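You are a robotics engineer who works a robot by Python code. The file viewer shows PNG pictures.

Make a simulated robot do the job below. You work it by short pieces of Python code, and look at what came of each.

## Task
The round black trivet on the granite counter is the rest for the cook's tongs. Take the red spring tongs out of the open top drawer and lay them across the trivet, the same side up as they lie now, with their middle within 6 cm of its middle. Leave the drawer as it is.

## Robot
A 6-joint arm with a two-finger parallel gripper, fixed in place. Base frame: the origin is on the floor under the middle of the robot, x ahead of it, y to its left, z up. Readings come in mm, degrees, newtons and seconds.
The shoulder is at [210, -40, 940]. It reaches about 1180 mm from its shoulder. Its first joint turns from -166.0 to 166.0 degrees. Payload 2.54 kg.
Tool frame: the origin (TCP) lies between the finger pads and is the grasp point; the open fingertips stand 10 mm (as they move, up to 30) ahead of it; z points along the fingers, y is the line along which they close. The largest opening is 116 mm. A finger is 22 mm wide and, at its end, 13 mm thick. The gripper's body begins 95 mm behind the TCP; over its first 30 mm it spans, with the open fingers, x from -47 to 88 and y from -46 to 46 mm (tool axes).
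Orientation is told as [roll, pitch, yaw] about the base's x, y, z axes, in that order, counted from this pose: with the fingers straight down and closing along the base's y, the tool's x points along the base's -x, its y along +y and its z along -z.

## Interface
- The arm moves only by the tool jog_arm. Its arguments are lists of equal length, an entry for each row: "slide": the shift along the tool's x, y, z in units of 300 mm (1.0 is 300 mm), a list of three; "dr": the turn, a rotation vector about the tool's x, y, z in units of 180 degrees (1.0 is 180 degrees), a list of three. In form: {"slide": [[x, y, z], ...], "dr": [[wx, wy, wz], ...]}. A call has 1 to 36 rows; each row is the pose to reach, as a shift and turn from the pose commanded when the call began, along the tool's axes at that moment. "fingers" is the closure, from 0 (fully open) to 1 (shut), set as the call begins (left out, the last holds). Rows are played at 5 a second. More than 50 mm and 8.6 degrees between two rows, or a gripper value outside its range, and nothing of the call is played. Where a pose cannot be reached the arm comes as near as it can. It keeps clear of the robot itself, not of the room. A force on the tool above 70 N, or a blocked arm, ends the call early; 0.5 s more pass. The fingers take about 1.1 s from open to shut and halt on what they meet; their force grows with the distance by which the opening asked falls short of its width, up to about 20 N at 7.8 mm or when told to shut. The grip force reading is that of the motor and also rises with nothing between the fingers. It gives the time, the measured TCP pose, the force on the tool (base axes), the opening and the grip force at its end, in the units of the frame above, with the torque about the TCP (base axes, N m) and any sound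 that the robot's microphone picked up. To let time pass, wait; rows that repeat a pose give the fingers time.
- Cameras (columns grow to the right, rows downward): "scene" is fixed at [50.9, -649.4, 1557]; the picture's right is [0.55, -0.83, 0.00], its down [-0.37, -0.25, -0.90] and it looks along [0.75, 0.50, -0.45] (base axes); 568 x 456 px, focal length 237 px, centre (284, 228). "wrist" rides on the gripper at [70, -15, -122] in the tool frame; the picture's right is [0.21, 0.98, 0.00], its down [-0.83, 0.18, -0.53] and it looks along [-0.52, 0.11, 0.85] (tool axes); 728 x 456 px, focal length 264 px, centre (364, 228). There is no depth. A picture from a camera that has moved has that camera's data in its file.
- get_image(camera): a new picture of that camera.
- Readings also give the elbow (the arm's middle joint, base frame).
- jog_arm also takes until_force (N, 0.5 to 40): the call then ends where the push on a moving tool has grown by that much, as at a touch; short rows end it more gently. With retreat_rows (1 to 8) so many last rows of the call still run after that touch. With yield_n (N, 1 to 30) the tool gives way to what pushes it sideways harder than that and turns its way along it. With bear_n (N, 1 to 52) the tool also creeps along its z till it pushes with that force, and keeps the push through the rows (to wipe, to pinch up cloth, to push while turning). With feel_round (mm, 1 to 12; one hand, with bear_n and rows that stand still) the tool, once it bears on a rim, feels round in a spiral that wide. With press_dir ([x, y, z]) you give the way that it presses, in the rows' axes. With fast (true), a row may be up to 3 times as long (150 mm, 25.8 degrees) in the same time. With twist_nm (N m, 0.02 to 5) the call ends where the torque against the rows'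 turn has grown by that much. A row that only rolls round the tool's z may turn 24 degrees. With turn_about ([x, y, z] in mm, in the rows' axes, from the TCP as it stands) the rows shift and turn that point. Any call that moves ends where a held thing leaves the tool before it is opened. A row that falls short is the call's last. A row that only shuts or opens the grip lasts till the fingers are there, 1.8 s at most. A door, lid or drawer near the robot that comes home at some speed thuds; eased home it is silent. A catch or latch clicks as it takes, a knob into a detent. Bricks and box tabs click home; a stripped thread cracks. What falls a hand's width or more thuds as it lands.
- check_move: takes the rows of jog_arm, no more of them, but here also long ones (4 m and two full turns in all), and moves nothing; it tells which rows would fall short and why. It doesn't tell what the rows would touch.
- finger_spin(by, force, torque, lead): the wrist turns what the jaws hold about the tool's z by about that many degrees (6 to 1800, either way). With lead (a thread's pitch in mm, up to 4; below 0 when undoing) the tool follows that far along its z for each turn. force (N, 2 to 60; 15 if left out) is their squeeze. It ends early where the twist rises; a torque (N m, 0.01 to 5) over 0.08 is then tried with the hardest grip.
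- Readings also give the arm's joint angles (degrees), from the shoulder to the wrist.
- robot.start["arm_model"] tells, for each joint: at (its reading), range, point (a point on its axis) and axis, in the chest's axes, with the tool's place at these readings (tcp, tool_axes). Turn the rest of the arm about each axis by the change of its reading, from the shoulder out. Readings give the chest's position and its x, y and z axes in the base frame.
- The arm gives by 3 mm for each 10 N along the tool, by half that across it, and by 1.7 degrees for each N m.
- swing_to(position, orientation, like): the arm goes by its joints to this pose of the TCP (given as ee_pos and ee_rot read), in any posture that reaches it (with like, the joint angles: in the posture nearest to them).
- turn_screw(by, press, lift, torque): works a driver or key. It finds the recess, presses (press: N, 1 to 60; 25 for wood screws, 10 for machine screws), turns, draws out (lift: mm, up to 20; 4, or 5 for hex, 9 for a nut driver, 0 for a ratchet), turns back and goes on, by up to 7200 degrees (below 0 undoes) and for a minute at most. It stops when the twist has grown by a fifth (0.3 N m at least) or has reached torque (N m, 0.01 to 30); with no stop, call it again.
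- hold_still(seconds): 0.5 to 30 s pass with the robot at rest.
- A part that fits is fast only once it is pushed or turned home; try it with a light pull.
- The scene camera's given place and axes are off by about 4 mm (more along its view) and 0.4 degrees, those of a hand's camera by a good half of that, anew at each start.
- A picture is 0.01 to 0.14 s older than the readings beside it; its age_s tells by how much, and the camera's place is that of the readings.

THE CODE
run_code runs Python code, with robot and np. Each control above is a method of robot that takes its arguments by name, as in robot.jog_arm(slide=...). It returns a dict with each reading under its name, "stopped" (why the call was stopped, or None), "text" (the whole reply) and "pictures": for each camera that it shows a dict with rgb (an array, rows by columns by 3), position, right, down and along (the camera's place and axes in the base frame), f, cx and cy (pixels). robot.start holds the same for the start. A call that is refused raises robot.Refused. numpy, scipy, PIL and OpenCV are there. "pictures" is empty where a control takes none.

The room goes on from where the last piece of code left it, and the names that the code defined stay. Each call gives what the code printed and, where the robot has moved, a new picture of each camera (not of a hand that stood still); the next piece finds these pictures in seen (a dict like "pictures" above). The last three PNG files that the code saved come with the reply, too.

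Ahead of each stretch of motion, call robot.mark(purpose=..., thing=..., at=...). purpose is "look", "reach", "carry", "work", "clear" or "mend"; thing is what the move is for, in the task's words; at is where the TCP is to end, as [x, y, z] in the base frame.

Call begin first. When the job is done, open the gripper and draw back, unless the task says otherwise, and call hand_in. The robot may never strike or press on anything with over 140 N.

Request:
begin()

```text
The code runs in /workdir/runs/start0.
clock: 0.0
ee_pos: [462.0, 197.3, 1147.8]
ee_rot: [0.0, 0.0, 0.1]
force: [0.1, 0.0, 0.0]
ft_torque: [-0.01, 0.0, 0.0]
width: 115.8
grip_force: 0.1
joint angles: [-43.3, -19.4, 0.0, 85.1, 0.0, 90.0, 43.3]
elbow: [101.2, -144.1, 1359.2]
chest position: [210.4, 0.4, 939.0]
chest axes: [[1.0, 0.0004, -0.0005], [-0.0004, 1.0, 0.0], [0.0005, 0.0, 1.0]]
at 0 s; pictures: scene, wrist
```

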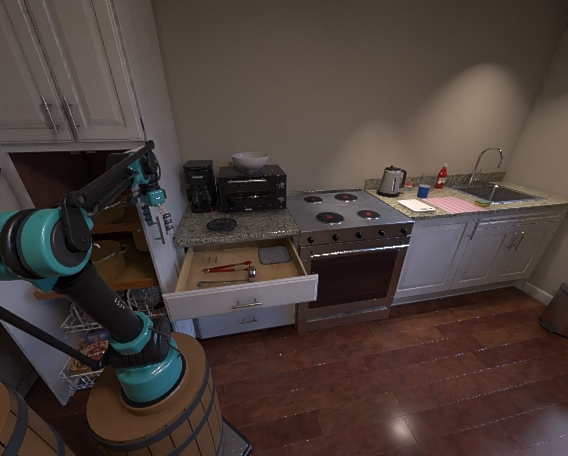

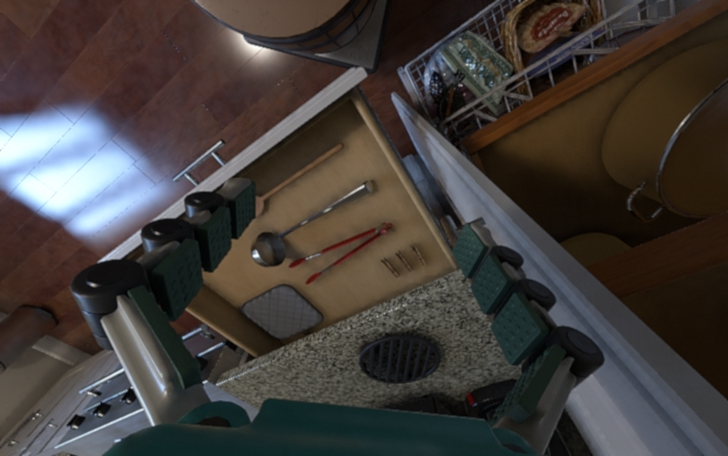

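```python
from PIL import Image
import json
S=robot.start
print(S.keys())
for k,v in S.items():
    if k not in('pictures',): print(k,v)
for c,p in S['pictures'].items():
    print(c,{k:v for k,v in p.items() if k!='rgb'})
def crop(p,box,s,name):
    im=Image.fromarray(p['rgb']).crop(box); im=im.resize((im.width*s,im.height*s),Image.BICUBIC); im.save(name)
P0=S['pictures']
crop(P0['scene'],(150,190,330,330),7,'a.png')
crop(P0['wrist'],(230,160,480,400),5,'b.png')
```

```text
dict_keys(['stopped', 'text', 'clock', 'ee_pos', 'ee_rot', 'force', 'ft_torque', 'width', 'grip_force', 'joint angles', 'elbow', 'chest position', 'chest axes', 'pictures', 'arm_model'])
stopped None
text clock: 0.0
ee_pos: [462.0, 197.3, 1147.8]
ee_rot: [0.0, 0.0, 0.1]
force: [0.1, 0.0, 0.0]
ft_torque: [-0.01, 0.0, 0.0]
width: 115.8
grip_force: 0.1
joint angles: [-43.3, -19.4, 0.0, 85.1, 0.0, 90.0, 43.3]
elbow: [101.2, -144.1, 1359.2]
chest position: [210.4, 0.4, 939.0]
chest axes: [[1.0, 0.0004, -0.0005], [-0.0004, 1.0, 0.0], [0.0005, 0.0, 1.0]]
clock 0.0
ee_pos [462.0, 197.3, 1147.8]
ee_rot [0.0, 0.0, 0.1]
force [0.1, 0.0, 0.0]
ft_torque [-0.01, 0.0, 0.0]
width 115.8
grip_force 0.1
joint angles [-43.3, -19.4, 0.0, 85.1, 0.0, 90.0, 43.3]
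elbow [101.2, -144.1, 1359.2]
chest position [210.4, 0.4, 939.0]
chest axes [[1.0, 0.0004, -0.0005], [-0.0004, 1.0, 0.0], [0.0005, 0.0, 1.0]]
arm_model {'at': [-43.33, -19.41, 0.0, 85.07, 0.01, 89.97, 43.3], 'range': [[-164.0, 164.0], [-52.0, 84.0], [0.0, 0.0], [28.0, 167.0], [-164.0, 164.0], [-115.0, 115.0], [-172.0, 172.0]], 'point': [[-0.4, -40.0, -159.2], [-0.5, -40.0, 0.8], [-32.8, -70.5, 126.8], [-108.3, -141.6, 420.7], [177.8, 128.4, 454.8], [250.5, 197.0, 454.8], [250.6, 197.0, 389.8]], 'axis': [[0.0005, 0.0, -1.0], [0.0, 0.0, 0.0], [0.0, 0.0, 0.0], [0.0, 0.0, 0.0], [0.7274, 0.6862, 0.0004], [-0.6862, 0.7274, -0.0001], [0.0007, 0.0005, -1.0]], 'slides': [False, False, False, False, False, False, False], 'tcp': [250.7, 197.1, 209.8], 'tool_axes': [[-1.0, -0.0005, -0.0007], [-0.0005, 1.0, 0.0005], [0.0007, 0.0005, -1.0]]}
scene {'position': array([  50.9, -649.4, 1557. ]), 'right': array([ 0.5541, -0.8324,  0.    ]), 'down': array([-0.3705, -0.2466, -0.8955]), 'along': array([ 0.7454,  0.4962, -0.4451]), 'f': 236.6, 'cx': 284.0, 'cy': 228.0, 'age_s': 0.102}
wrist {'position': array([ 391.6,  181.9, 1268.9]), 'right': array([-2.157e-01,  9.765e-01, -7.000e-04]), 'down': array([0.8253, 0.1827, 0.5343]), 'along': array([ 0.5219,  0.1146, -0.8453]), 'f': 263.5, 'cx': 364.0, 'cy': 228.0, 'age_s': 0.069}
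at 0 s; pictures: a.png, b.png
```

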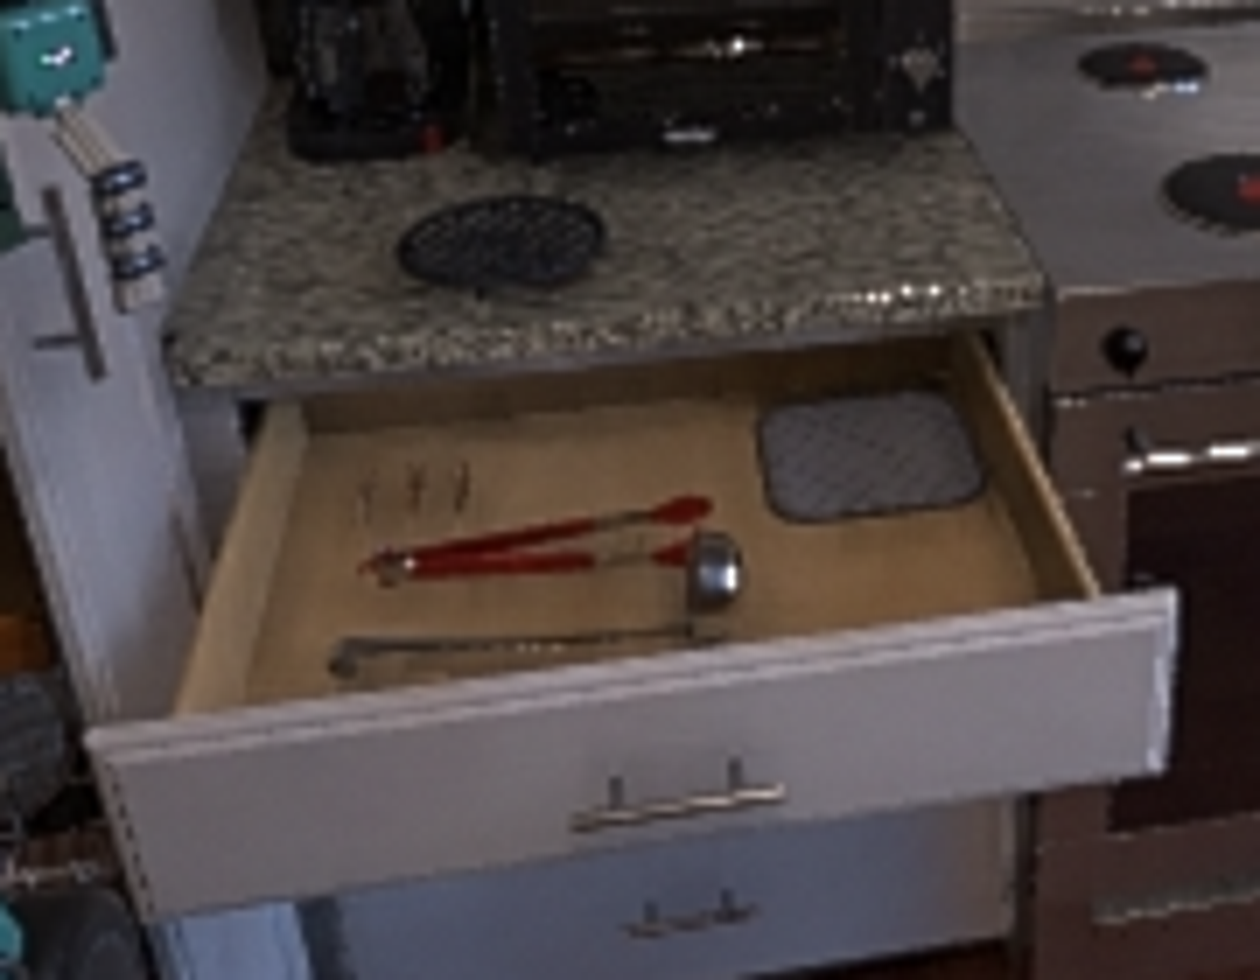

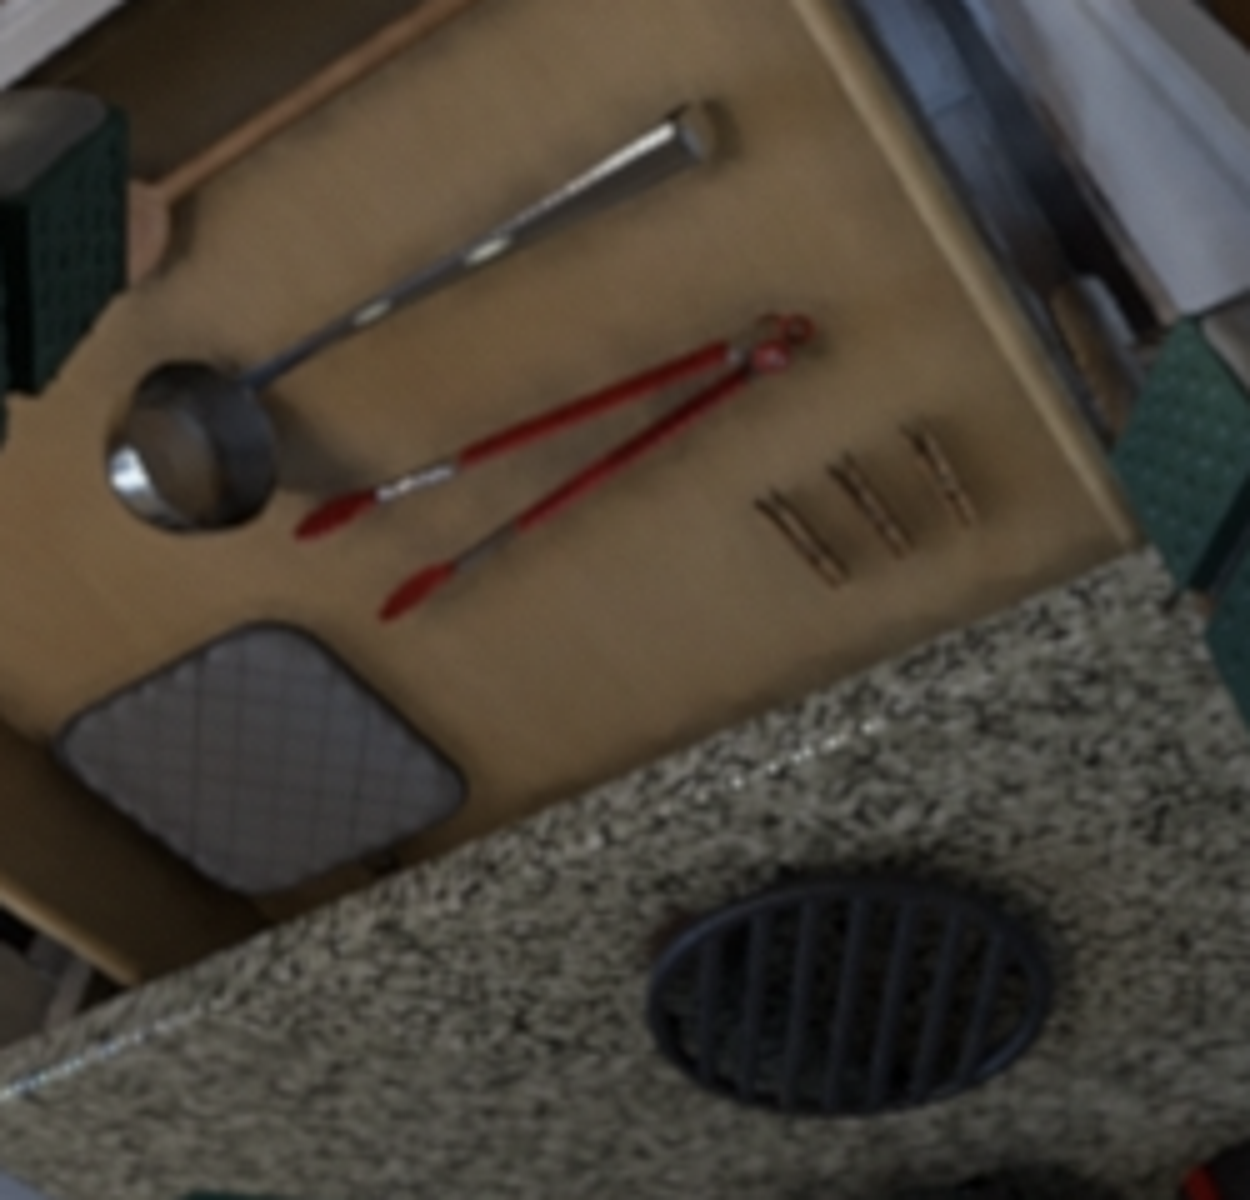

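```python
def ray(p,u,v):
    d=p['along']+p['right']*(u-p['cx'])/p['f']+p['down']*(v-p['cy'])/p['f']
    return np.array(p['position'],float),d/np.linalg.norm(d)
def tri(*rs):
    A=np.zeros((3,3));b=np.zeros(3)
    for o,d in rs:
        M=np.eye(3)-np.outer(d,d);A+=M;b+=M@o
    x=np.linalg.solve(A,b)
    return x,[round(np.linalg.norm(np.cross(x-o,d)),1) for o,d in rs]
def onz(p,u,v,z):
    o,d=ray(p,u,v);return o+d*(z-o[2])/d[2]
def proj(p,X):
    d=np.array(X)-p['position'];return np.array([p['cx']+p['f']*(d@p['right'])/(d@p['along']),p['cy']+p['f']*(d@p['down'])/(d@p['along'])])
np.set_printoptions(precision=1,suppress=True)
sa=lambda x,y:(150+x/7,190+y/7)
wb=lambda x,y:(230+x/5,160+y/5)
pairs={'hinge':((397,566),(768,343)),'ring':((368,567),(800,327)),'fartip':((712,503),(382,615)),'far red end':((592,526),(520,527)),'near red end':((592,560),(460,462)),'far head start':((650,516),(455,567)),'near head start':((652,557),(378,495)),'trivet':((503,240),(850,993)),'ladle end':((343,655),(697,135)),'ladle bowl':((715,572),(192,447)),'peg1':((462,485),(800,538)),'peg2':((415,487),(868,505)),'holder':((870,455),(262,757))}
for k,(a,b) in pairs.items():
    print(k,*tri(ray(P0['scene'],*sa(*a)),ray(P0['wrist'],*wb(*b))))
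print('drawer front left top',*tri(ray(P0['scene'],*sa(88,735)),ray(P0['wrist'],364,69)))
crop(P0['wrist'],(0,0,728,456),2,'a.png')
crop(P0['scene'],(0,100,340,400),4,'b.png')
```

```text
hinge [697.3 293.8 764.5] [np.float64(2.0), np.float64(2.0)]
ring [680.3 304.2 771.3] [np.float64(0.5), np.float64(0.5)]
fartip [898.3 140.4 768.4] [np.float64(0.7), np.float64(0.7)]
far red end [821.6 201.  768.7] [np.float64(1.1), np.float64(1.1)]
near red end [786.7 166.9 770.3] [np.float64(1.1), np.float64(1.1)]
far head start [858.6 173.  766.3] [np.float64(0.3), np.float64(0.3)]
near head start [816.1 130.8 769.7] [np.float64(0.8), np.float64(0.8)]
trivet [914.6 377.8 937.1] [np.float64(4.3), np.float64(4.3)]
ladle end [603.1 239.  767.1] [np.float64(1.2), np.float64(1.2)]
ladle bowl [792.1  47.9 797.1] [np.float64(6.1), np.float64(6.1)]
peg1 [805.7 339.5 763.6] [np.float64(1.2), np.float64(1.2)]
peg2 [776.8 365.3 767. ] [np.float64(2.4), np.float64(2.4)]
holder [1041.    82.9  756.5] [np.float64(3.2), np.float64(3.2)]
drawer front left top [399.1 183.6 875. ] [np.float64(0.6), np.float64(0.6)]
at 0 s; pictures: a.png, b.png
```

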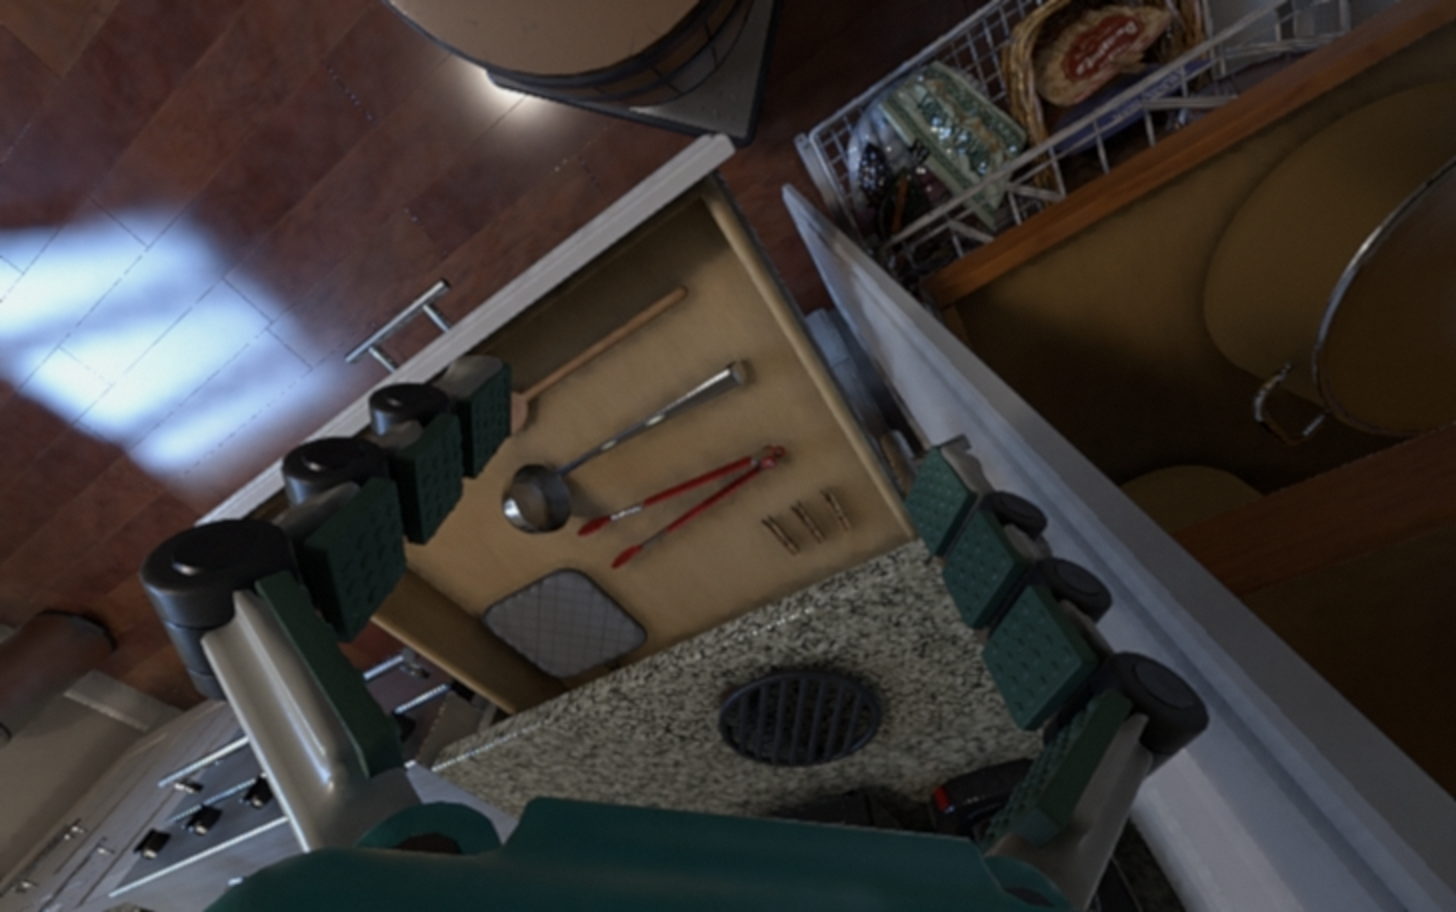

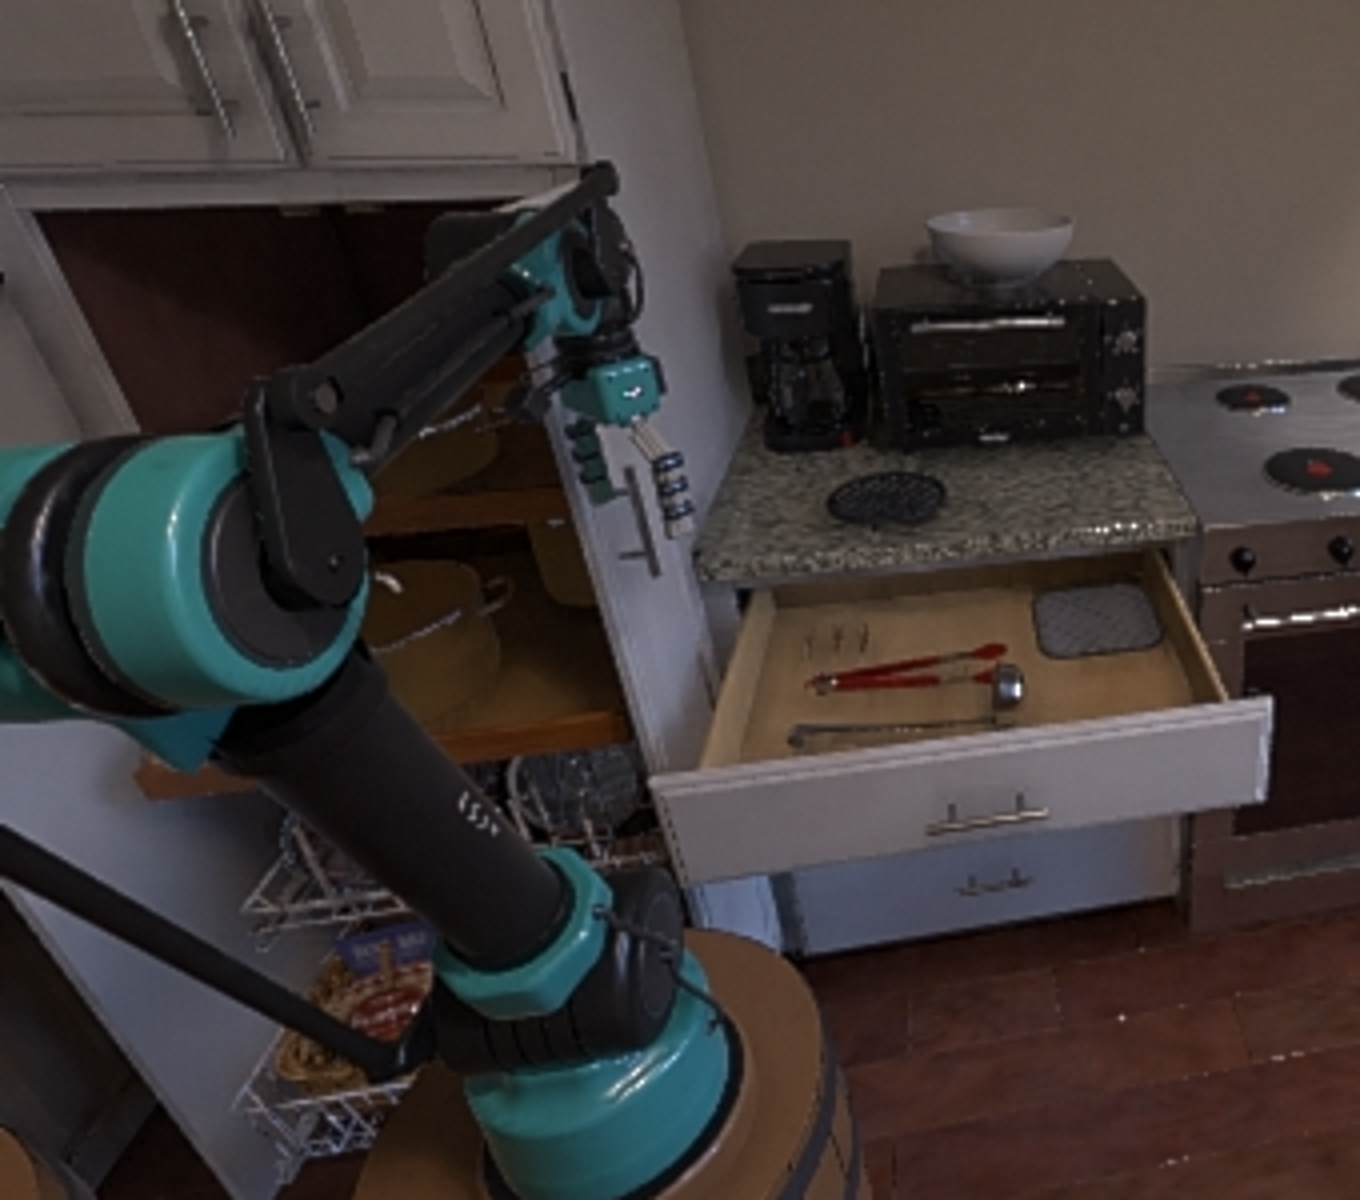

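```python
import cv2
W=P0['wrist'];C=P0['scene']
for n,(u,v) in {'cnt front L':wb(1150,550),'cnt front mid':wb(600,795),'cnt front R':(217,384)}.items(): print(n,onz(W,u,v,910),onz(W,u,v,925))
for n,(u,v) in {'cnt FL':sa(165,345),'cnt FR':sa(1045,275),'coffee FL':sa(295,160),'coffee FR':sa(445,155),'toast FL':sa(520,157),'toast FR':sa(950,130)}.items(): print(n,onz(C,u,v,920))
for n,(u,v) in {'drawer FL':sa(88,735),'drawer FR':sa(1178,590)}.items(): print(n,onz(C,u,v,875))
print('door bottom', onz(W,392,93,100))
def top(p,z,x0=350,x1=1250,y0=-250,y1=700,s=1.0):
    xs=np.arange(x0,x1,s);ys=np.arange(y1,y0,-s)
    X,Y=np.meshgrid(xs,ys);D=np.stack([X,Y,np.full_like(X,z)],-1)-p['position']
    w=D@p['along'];u=p['cx']+p['f']*(D@p['right'])/w-.5;v=p['cy']+p['f']*(D@p['down'])/w-.5
    im=cv2.remap(p['rgb'],u.astype('f4'),v.astype('f4'),cv2.INTER_CUBIC)
    im=(255*(im/255.)**.7).astype('u1')
    g=100 if s>=.7 else 50
    for x in range(int(np.ceil(x0/g)*g),int(x1),g):
        cv2.line(im,(int((x-x0)/s),0),(int((x-x0)/s),len(ys)),(0,255,255),1);cv2.putText(im,str(x),(int((x-x0)/s)+2,12),0,.45,(255,255,0))
    for y in range(int(np.ceil(y0/g)*g),int(y1),g):
        cv2.line(im,(0,int((y1-y)/s)),(len(xs),int((y1-y)/s)),(0,255,255),1);cv2.putText(im,str(y),(2,int((y1-y)/s)-2),0,.45,(255,255,0))
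    return Image.fromarray(im)
top(W,768).save('a.png');top(W,930).save('b.png');top(C,930).save('c.png')
```

```text
cnt front L [662.9 417.7 910. ] [651.6 407.8 925. ]
cnt front mid [836.1 250.2 910. ] [817.5 247.4 925. ]
cnt front R [1159.4  -36.7  910. ] [1127.3  -27.6  925. ]
cnt FL [663.5 490.5 920. ]
cnt FR [1154.  -25.  920.]
coffee FL [960.9 722.5 920. ]
coffee FR [1052.2  608.6  920. ]
toast FL [1090.   542.4  920. ]
toast FR [1387.8  225.6  920. ]
drawer FL [398.5 183.8 875. ]
drawer FR [ 879.1 -289.5  875. ]
door bottom [471.1 312.2 100. ]
at 0 s; pictures: a.png, b.png, c.png
```

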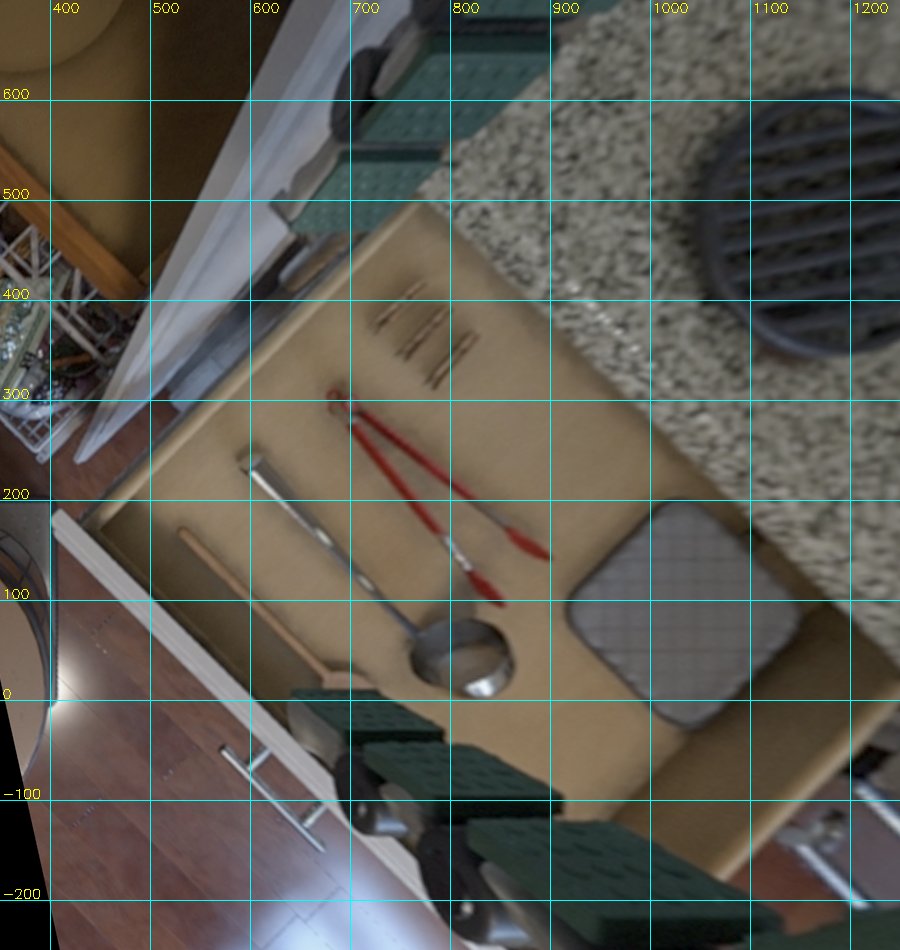

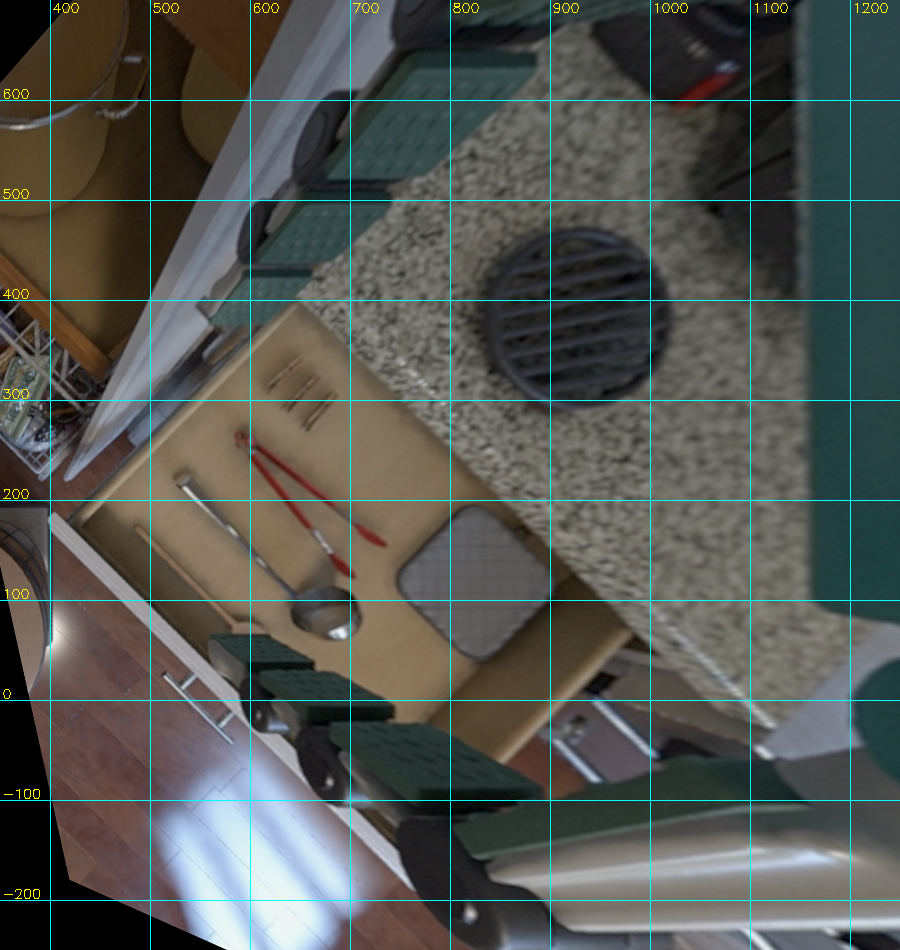

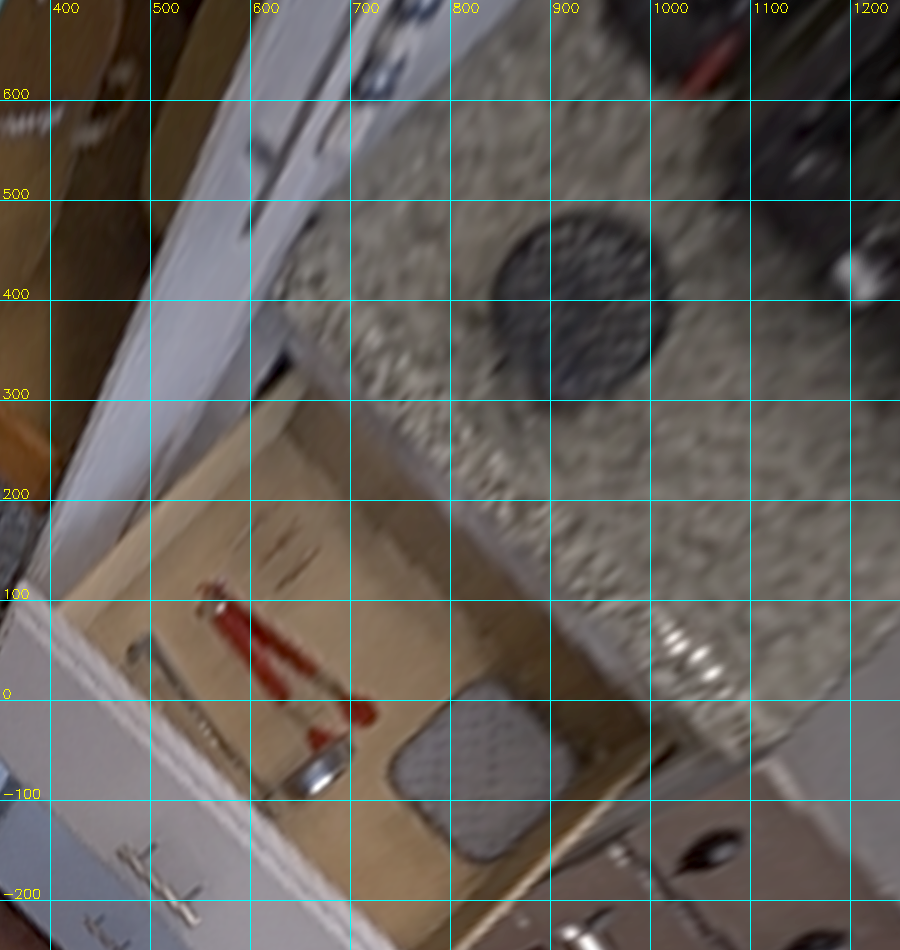

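```python
th=np.radians(-44.5);A=np.array([np.cos(th),np.sin(th),0]);N=np.array([-np.sin(th),np.cos(th),0]);Z=np.array([0,0,1.])
K=lambda p:np.array([p@A,p@N,p[2]])
B=lambda a,n,z:a*A+n*N+z*Z
def avg(cam,n=6):
    ps=[robot.get_image(camera=cam)['pictures'][cam] for i in range(n)]
    p=dict(ps[-1]);p['rgb']=np.mean([q['rgb'] for q in ps],0).round().astype('u1');return p
C=avg('scene');W=avg('wrist')
def crop(p,box,s,name,g=.65):
    im=Image.fromarray((255*(p['rgb']/255.)**g).astype('u1')).crop(box); im=im.resize((im.width*s,im.height*s),Image.BICUBIC); im.save(name)
crop(W,(380,70,620,390),4,'a.png');crop(C,(100,130,220,350),6,'b.png')
def topk(p,z,a0=50,a1=950,n0=350,n1=1250,s=1.0,g=100):
    xs=np.arange(a0,a1,s);ys=np.arange(n1,n0,-s)
    X,Y=np.meshgrid(xs,ys);D=X[...,None]*A+Y[...,None]*N+z*Z-p['position']
    w=D@p['along'];u=p['cx']+p['f']*(D@p['right'])/w-.5;v=p['cy']+p['f']*(D@p['down'])/w-.5
    im=cv2.remap(p['rgb'],u.astype('f4'),v.astype('f4'),cv2.INTER_CUBIC)
    im=(255*(im/255.)**.7).astype('u1');o=im.copy()
    for x in range(int(np.ceil(a0/g)*g),int(a1),g):
        cv2.line(im,(int((x-a0)/s),0),(int((x-a0)/s),len(ys)),(0,255,255),1)
    for y in range(int(np.ceil(n0/g)*g),int(n1),g):
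        cv2.line(im,(0,int((n1-y)/s)),(len(xs),int((n1-y)/s)),(0,255,255),1)
    im=(im*.35+o*.65).astype('u1')
    for x in range(int(np.ceil(a0/g)*g),int(a1),g):cv2.putText(im,str(x),(int((x-a0)/s)+2,12),0,.45,(255,255,0))
    for y in range(int(np.ceil(n0/g)*g),int(n1),g):cv2.putText(im,str(y),(2,int((n1-y)/s)-2),0,.45,(255,255,0))
    return Image.fromarray(im)
im=Image.new('RGB',(900,1200));im.paste(topk(W,920,n0=600,n1=1200),(0,0));im.paste(topk(C,920,n0=600,n1=1200),(0,600));im.save('c.png')
```

```text
at 0 s; pictures: a.png, b.png, c.png
```

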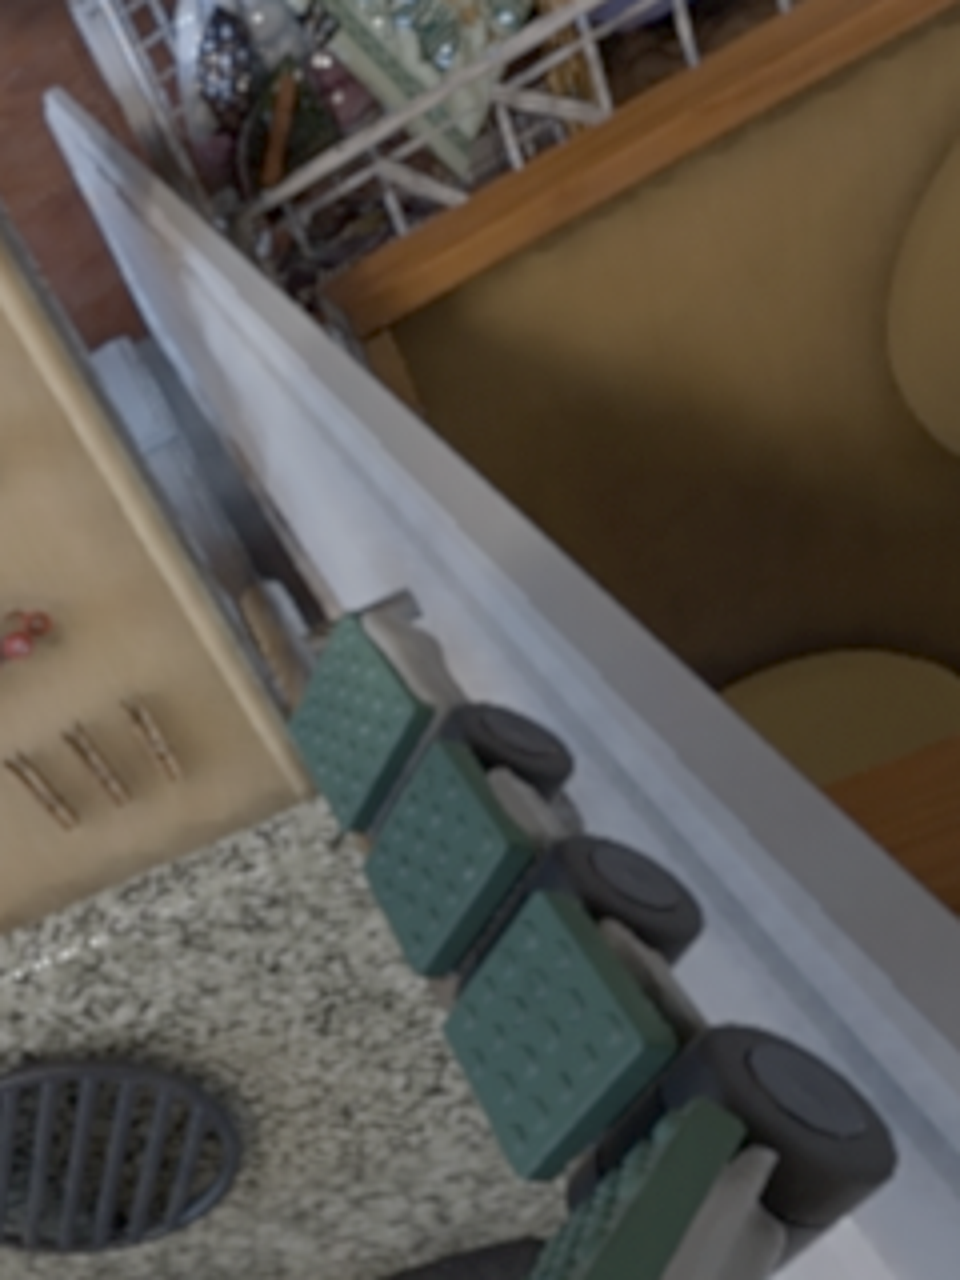

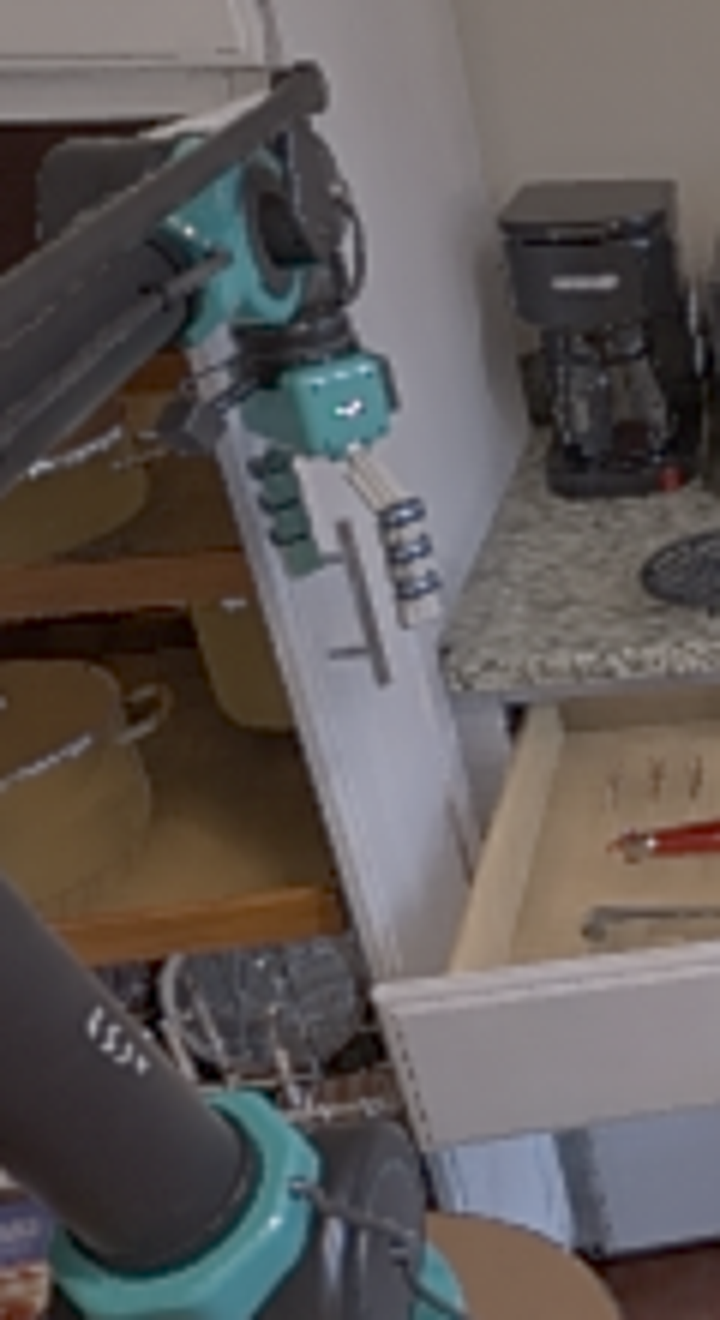

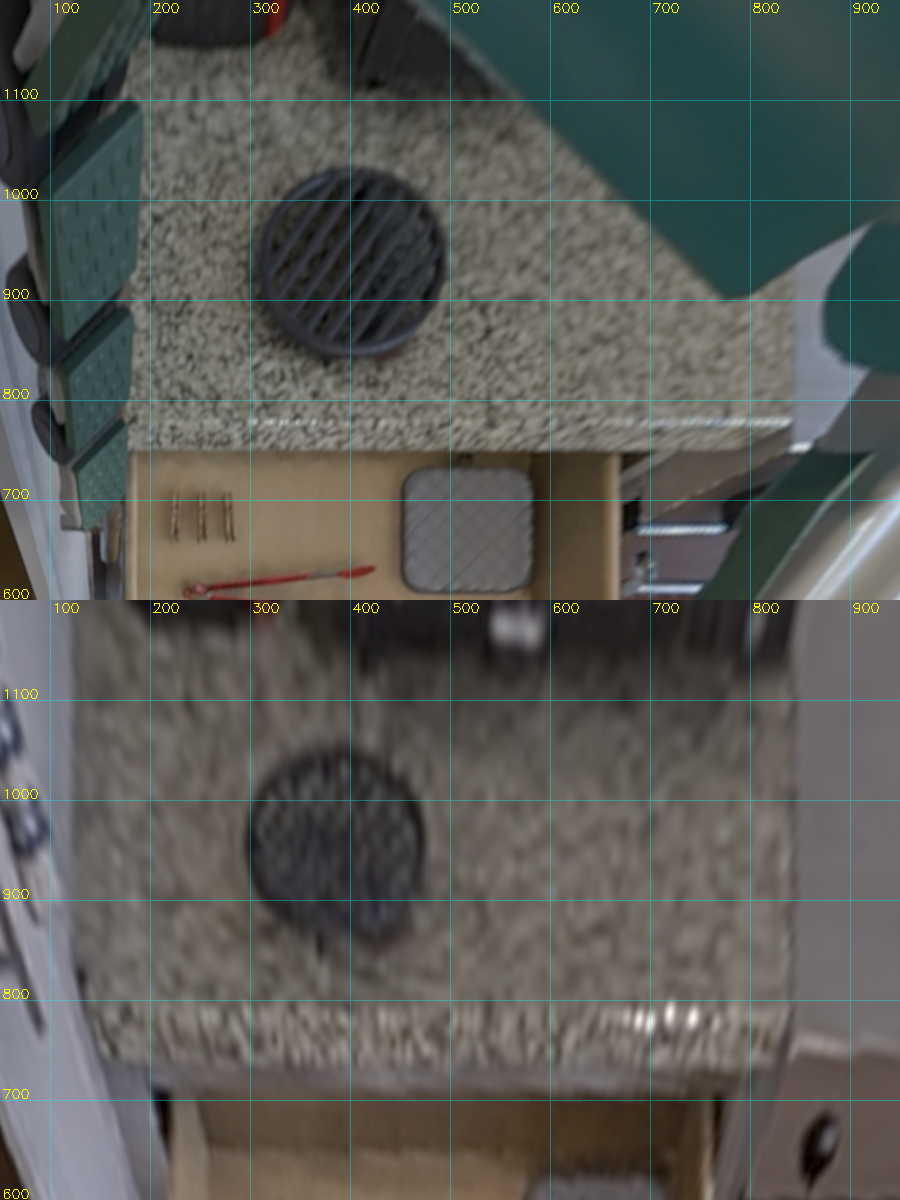

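```python
x,e=tri(ray(C,155,239.2),ray(W,481.3,220.8));print('handle post at door',x,K(x),e)
from scipy.spatial.transform import Rotation as Ro, Slerp
R0=np.diag([-1.,1,-1])
def Rof(rpy): return Ro.from_euler('xyz',rpy,degrees=True).as_matrix()@R0
cmd={'p':np.array(S['ee_pos']),'R':Rof(S['ee_rot'])}
def rows(ps,Rs):
    sl=[(cmd['R'].T@(p-cmd['p'])/300).tolist() for p in ps]
    dr=[(Ro.from_matrix(cmd['R'].T@R).as_rotvec()/np.pi).tolist() for R in Rs]
    return dict(slide=sl,dr=dr)
def bez(cp,t):
    cp=[np.array(c,float) for c in cp]
    while len(cp)>1: cp=[a*(1-t)+b*t for a,b in zip(cp,cp[1:])]
    return cp[0]
def path(cps,R1,n):
    cp=[cmd['p']]+list(cps)
    tt=np.linspace(0,1,400);pts=np.array([bez(cp,t) for t in tt]);L=np.r_[0,np.cumsum(np.linalg.norm(np.diff(pts,axis=0),axis=1))]
    u=np.arange(1,n+1)/n;u=u*u*(3-2*u)
    ps=[bez(cp,np.interp(k*L[-1],L,tt)) for k in u]
    sp=Slerp([0,1],Ro.from_matrix([cmd['R'],R1]))
    return ps,[sp(min(k,1)).as_matrix() for k in u]
def go(ps,Rs,**kw):
    r=robot.jog_arm(**rows(ps,Rs),**kw)
    if r['stopped']: cmd['p']=np.array(r['ee_pos']);cmd['R']=Rof(r['ee_rot'])
    else: cmd['p']=ps[-1];cmd['R']=Rs[-1]
    print(r['text']);print('K',K(np.array(r['ee_pos'])),'stopped',r['stopped']);return r
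for n,p in {'ring':(680,304),'hinge':(697,293),'tipF':(898,140),'tipN':(853,95)}.items():print(n,K(np.array([*p,768.])))
print(K(cmd['p']))
RG=Rof([0,0,-44.5])
ps,Rs=path([B(330,480,1130),B(395,680,1080),B(395,690,930)],RG,16)
for p in ps:print(K(p))
print(robot.check_move(**rows(ps+[B(395,695,780),B(395,695,1020),B(390,920,1020),B(390,920,950)],Rs+[RG]*4))['text'])
```

```text
handle post at door [ 490.8  317.5 1054.8] [ 127.5  570.5 1054.8] [np.float64(1.1), np.float64(1.1)]
ring [271.9 693.4 768. ]
hinge [291.8 697.5 768. ]
tipF [542.4 729.3 768. ]
tipN [541.8 665.6 768. ]
[ 191.2  464.5 1147.8]
[ 195.8  465.1 1147.2]
[ 208.7  467.5 1145.3]
[ 228.2  473.4 1141.9]
[ 251.9  484.4 1136.6]
[ 277.4  501.5 1128.9]
[ 302.3  524.1 1118.5]
[ 325.3  550.8 1105. ]
[ 345.4  579.7 1088.3]
[ 362.   608.5 1068.1]
[ 375.1  635.1 1044.8]
[ 384.4  657.2 1018.9]
[390.3 673.2 992.4]
[393.4 683.1 967.8]
[394.7 687.9 947.8]
[395.  689.6 934.7]
[395. 690. 930.]
every row is in reach
at 0 s; pictures: scene, wrist
```

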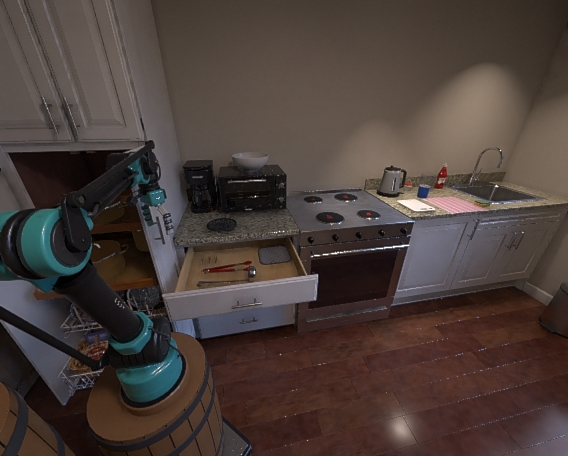

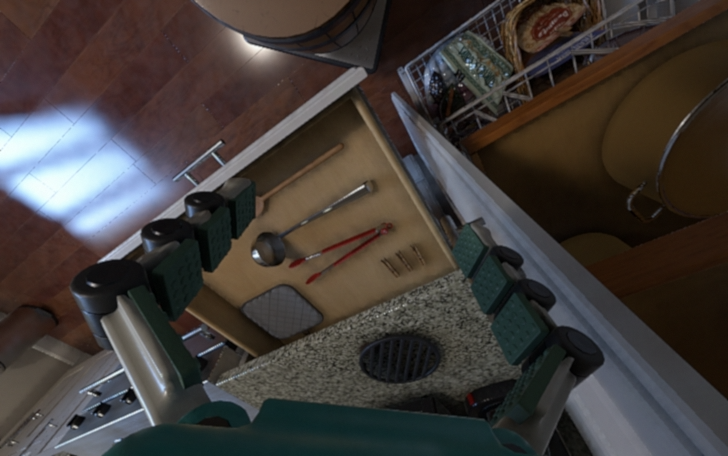

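```python
robot.mark(purpose='reach',thing='red spring tongs',at=B(398,697,788).round().tolist())
ps,Rs=path([B(345,450,1135),B(398,690,1080),B(398,695,915)],RG,16)
r=go(ps,Rs,fingers=0.46)
W1=avg('wrist');C1=avg('scene')
crop(W1,(0,0,728,456),2,'a.png',.8);crop(C1,(130,110,330,330),6,'b.png')
topk(W1,768,230,630,530,830,.35,50).save('c.png')
```

```text
clock: 4.2
ee_pos: [770.7, 216.9, 915.9]
ee_rot: [0.0, -0.1, -44.4]
force: [0.2, -0.4, -0.4]
ft_torque: [-0.01, 0.0, -0.02]
width: 62.6
grip_force: 0.1
joint angles: [-24.7, 22.3, 0.0, 118.7, -0.1, 90.0, 69.0]
elbow: [362.2, 34.9, 1349.4]
joints allow a turn about the tool's z of: [100.0, -240.0]
chest position: [210.7, 0.7, 938.9]
chest axes: [[1.0, 0.0, -0.0008], [0.0, 1.0, -0.0005], [0.0008, 0.0005, 1.0]]
K [397.7 694.9 915.9] stopped None
at 4 s; pictures: scene, wrist, a.png, b.png, c.png
```

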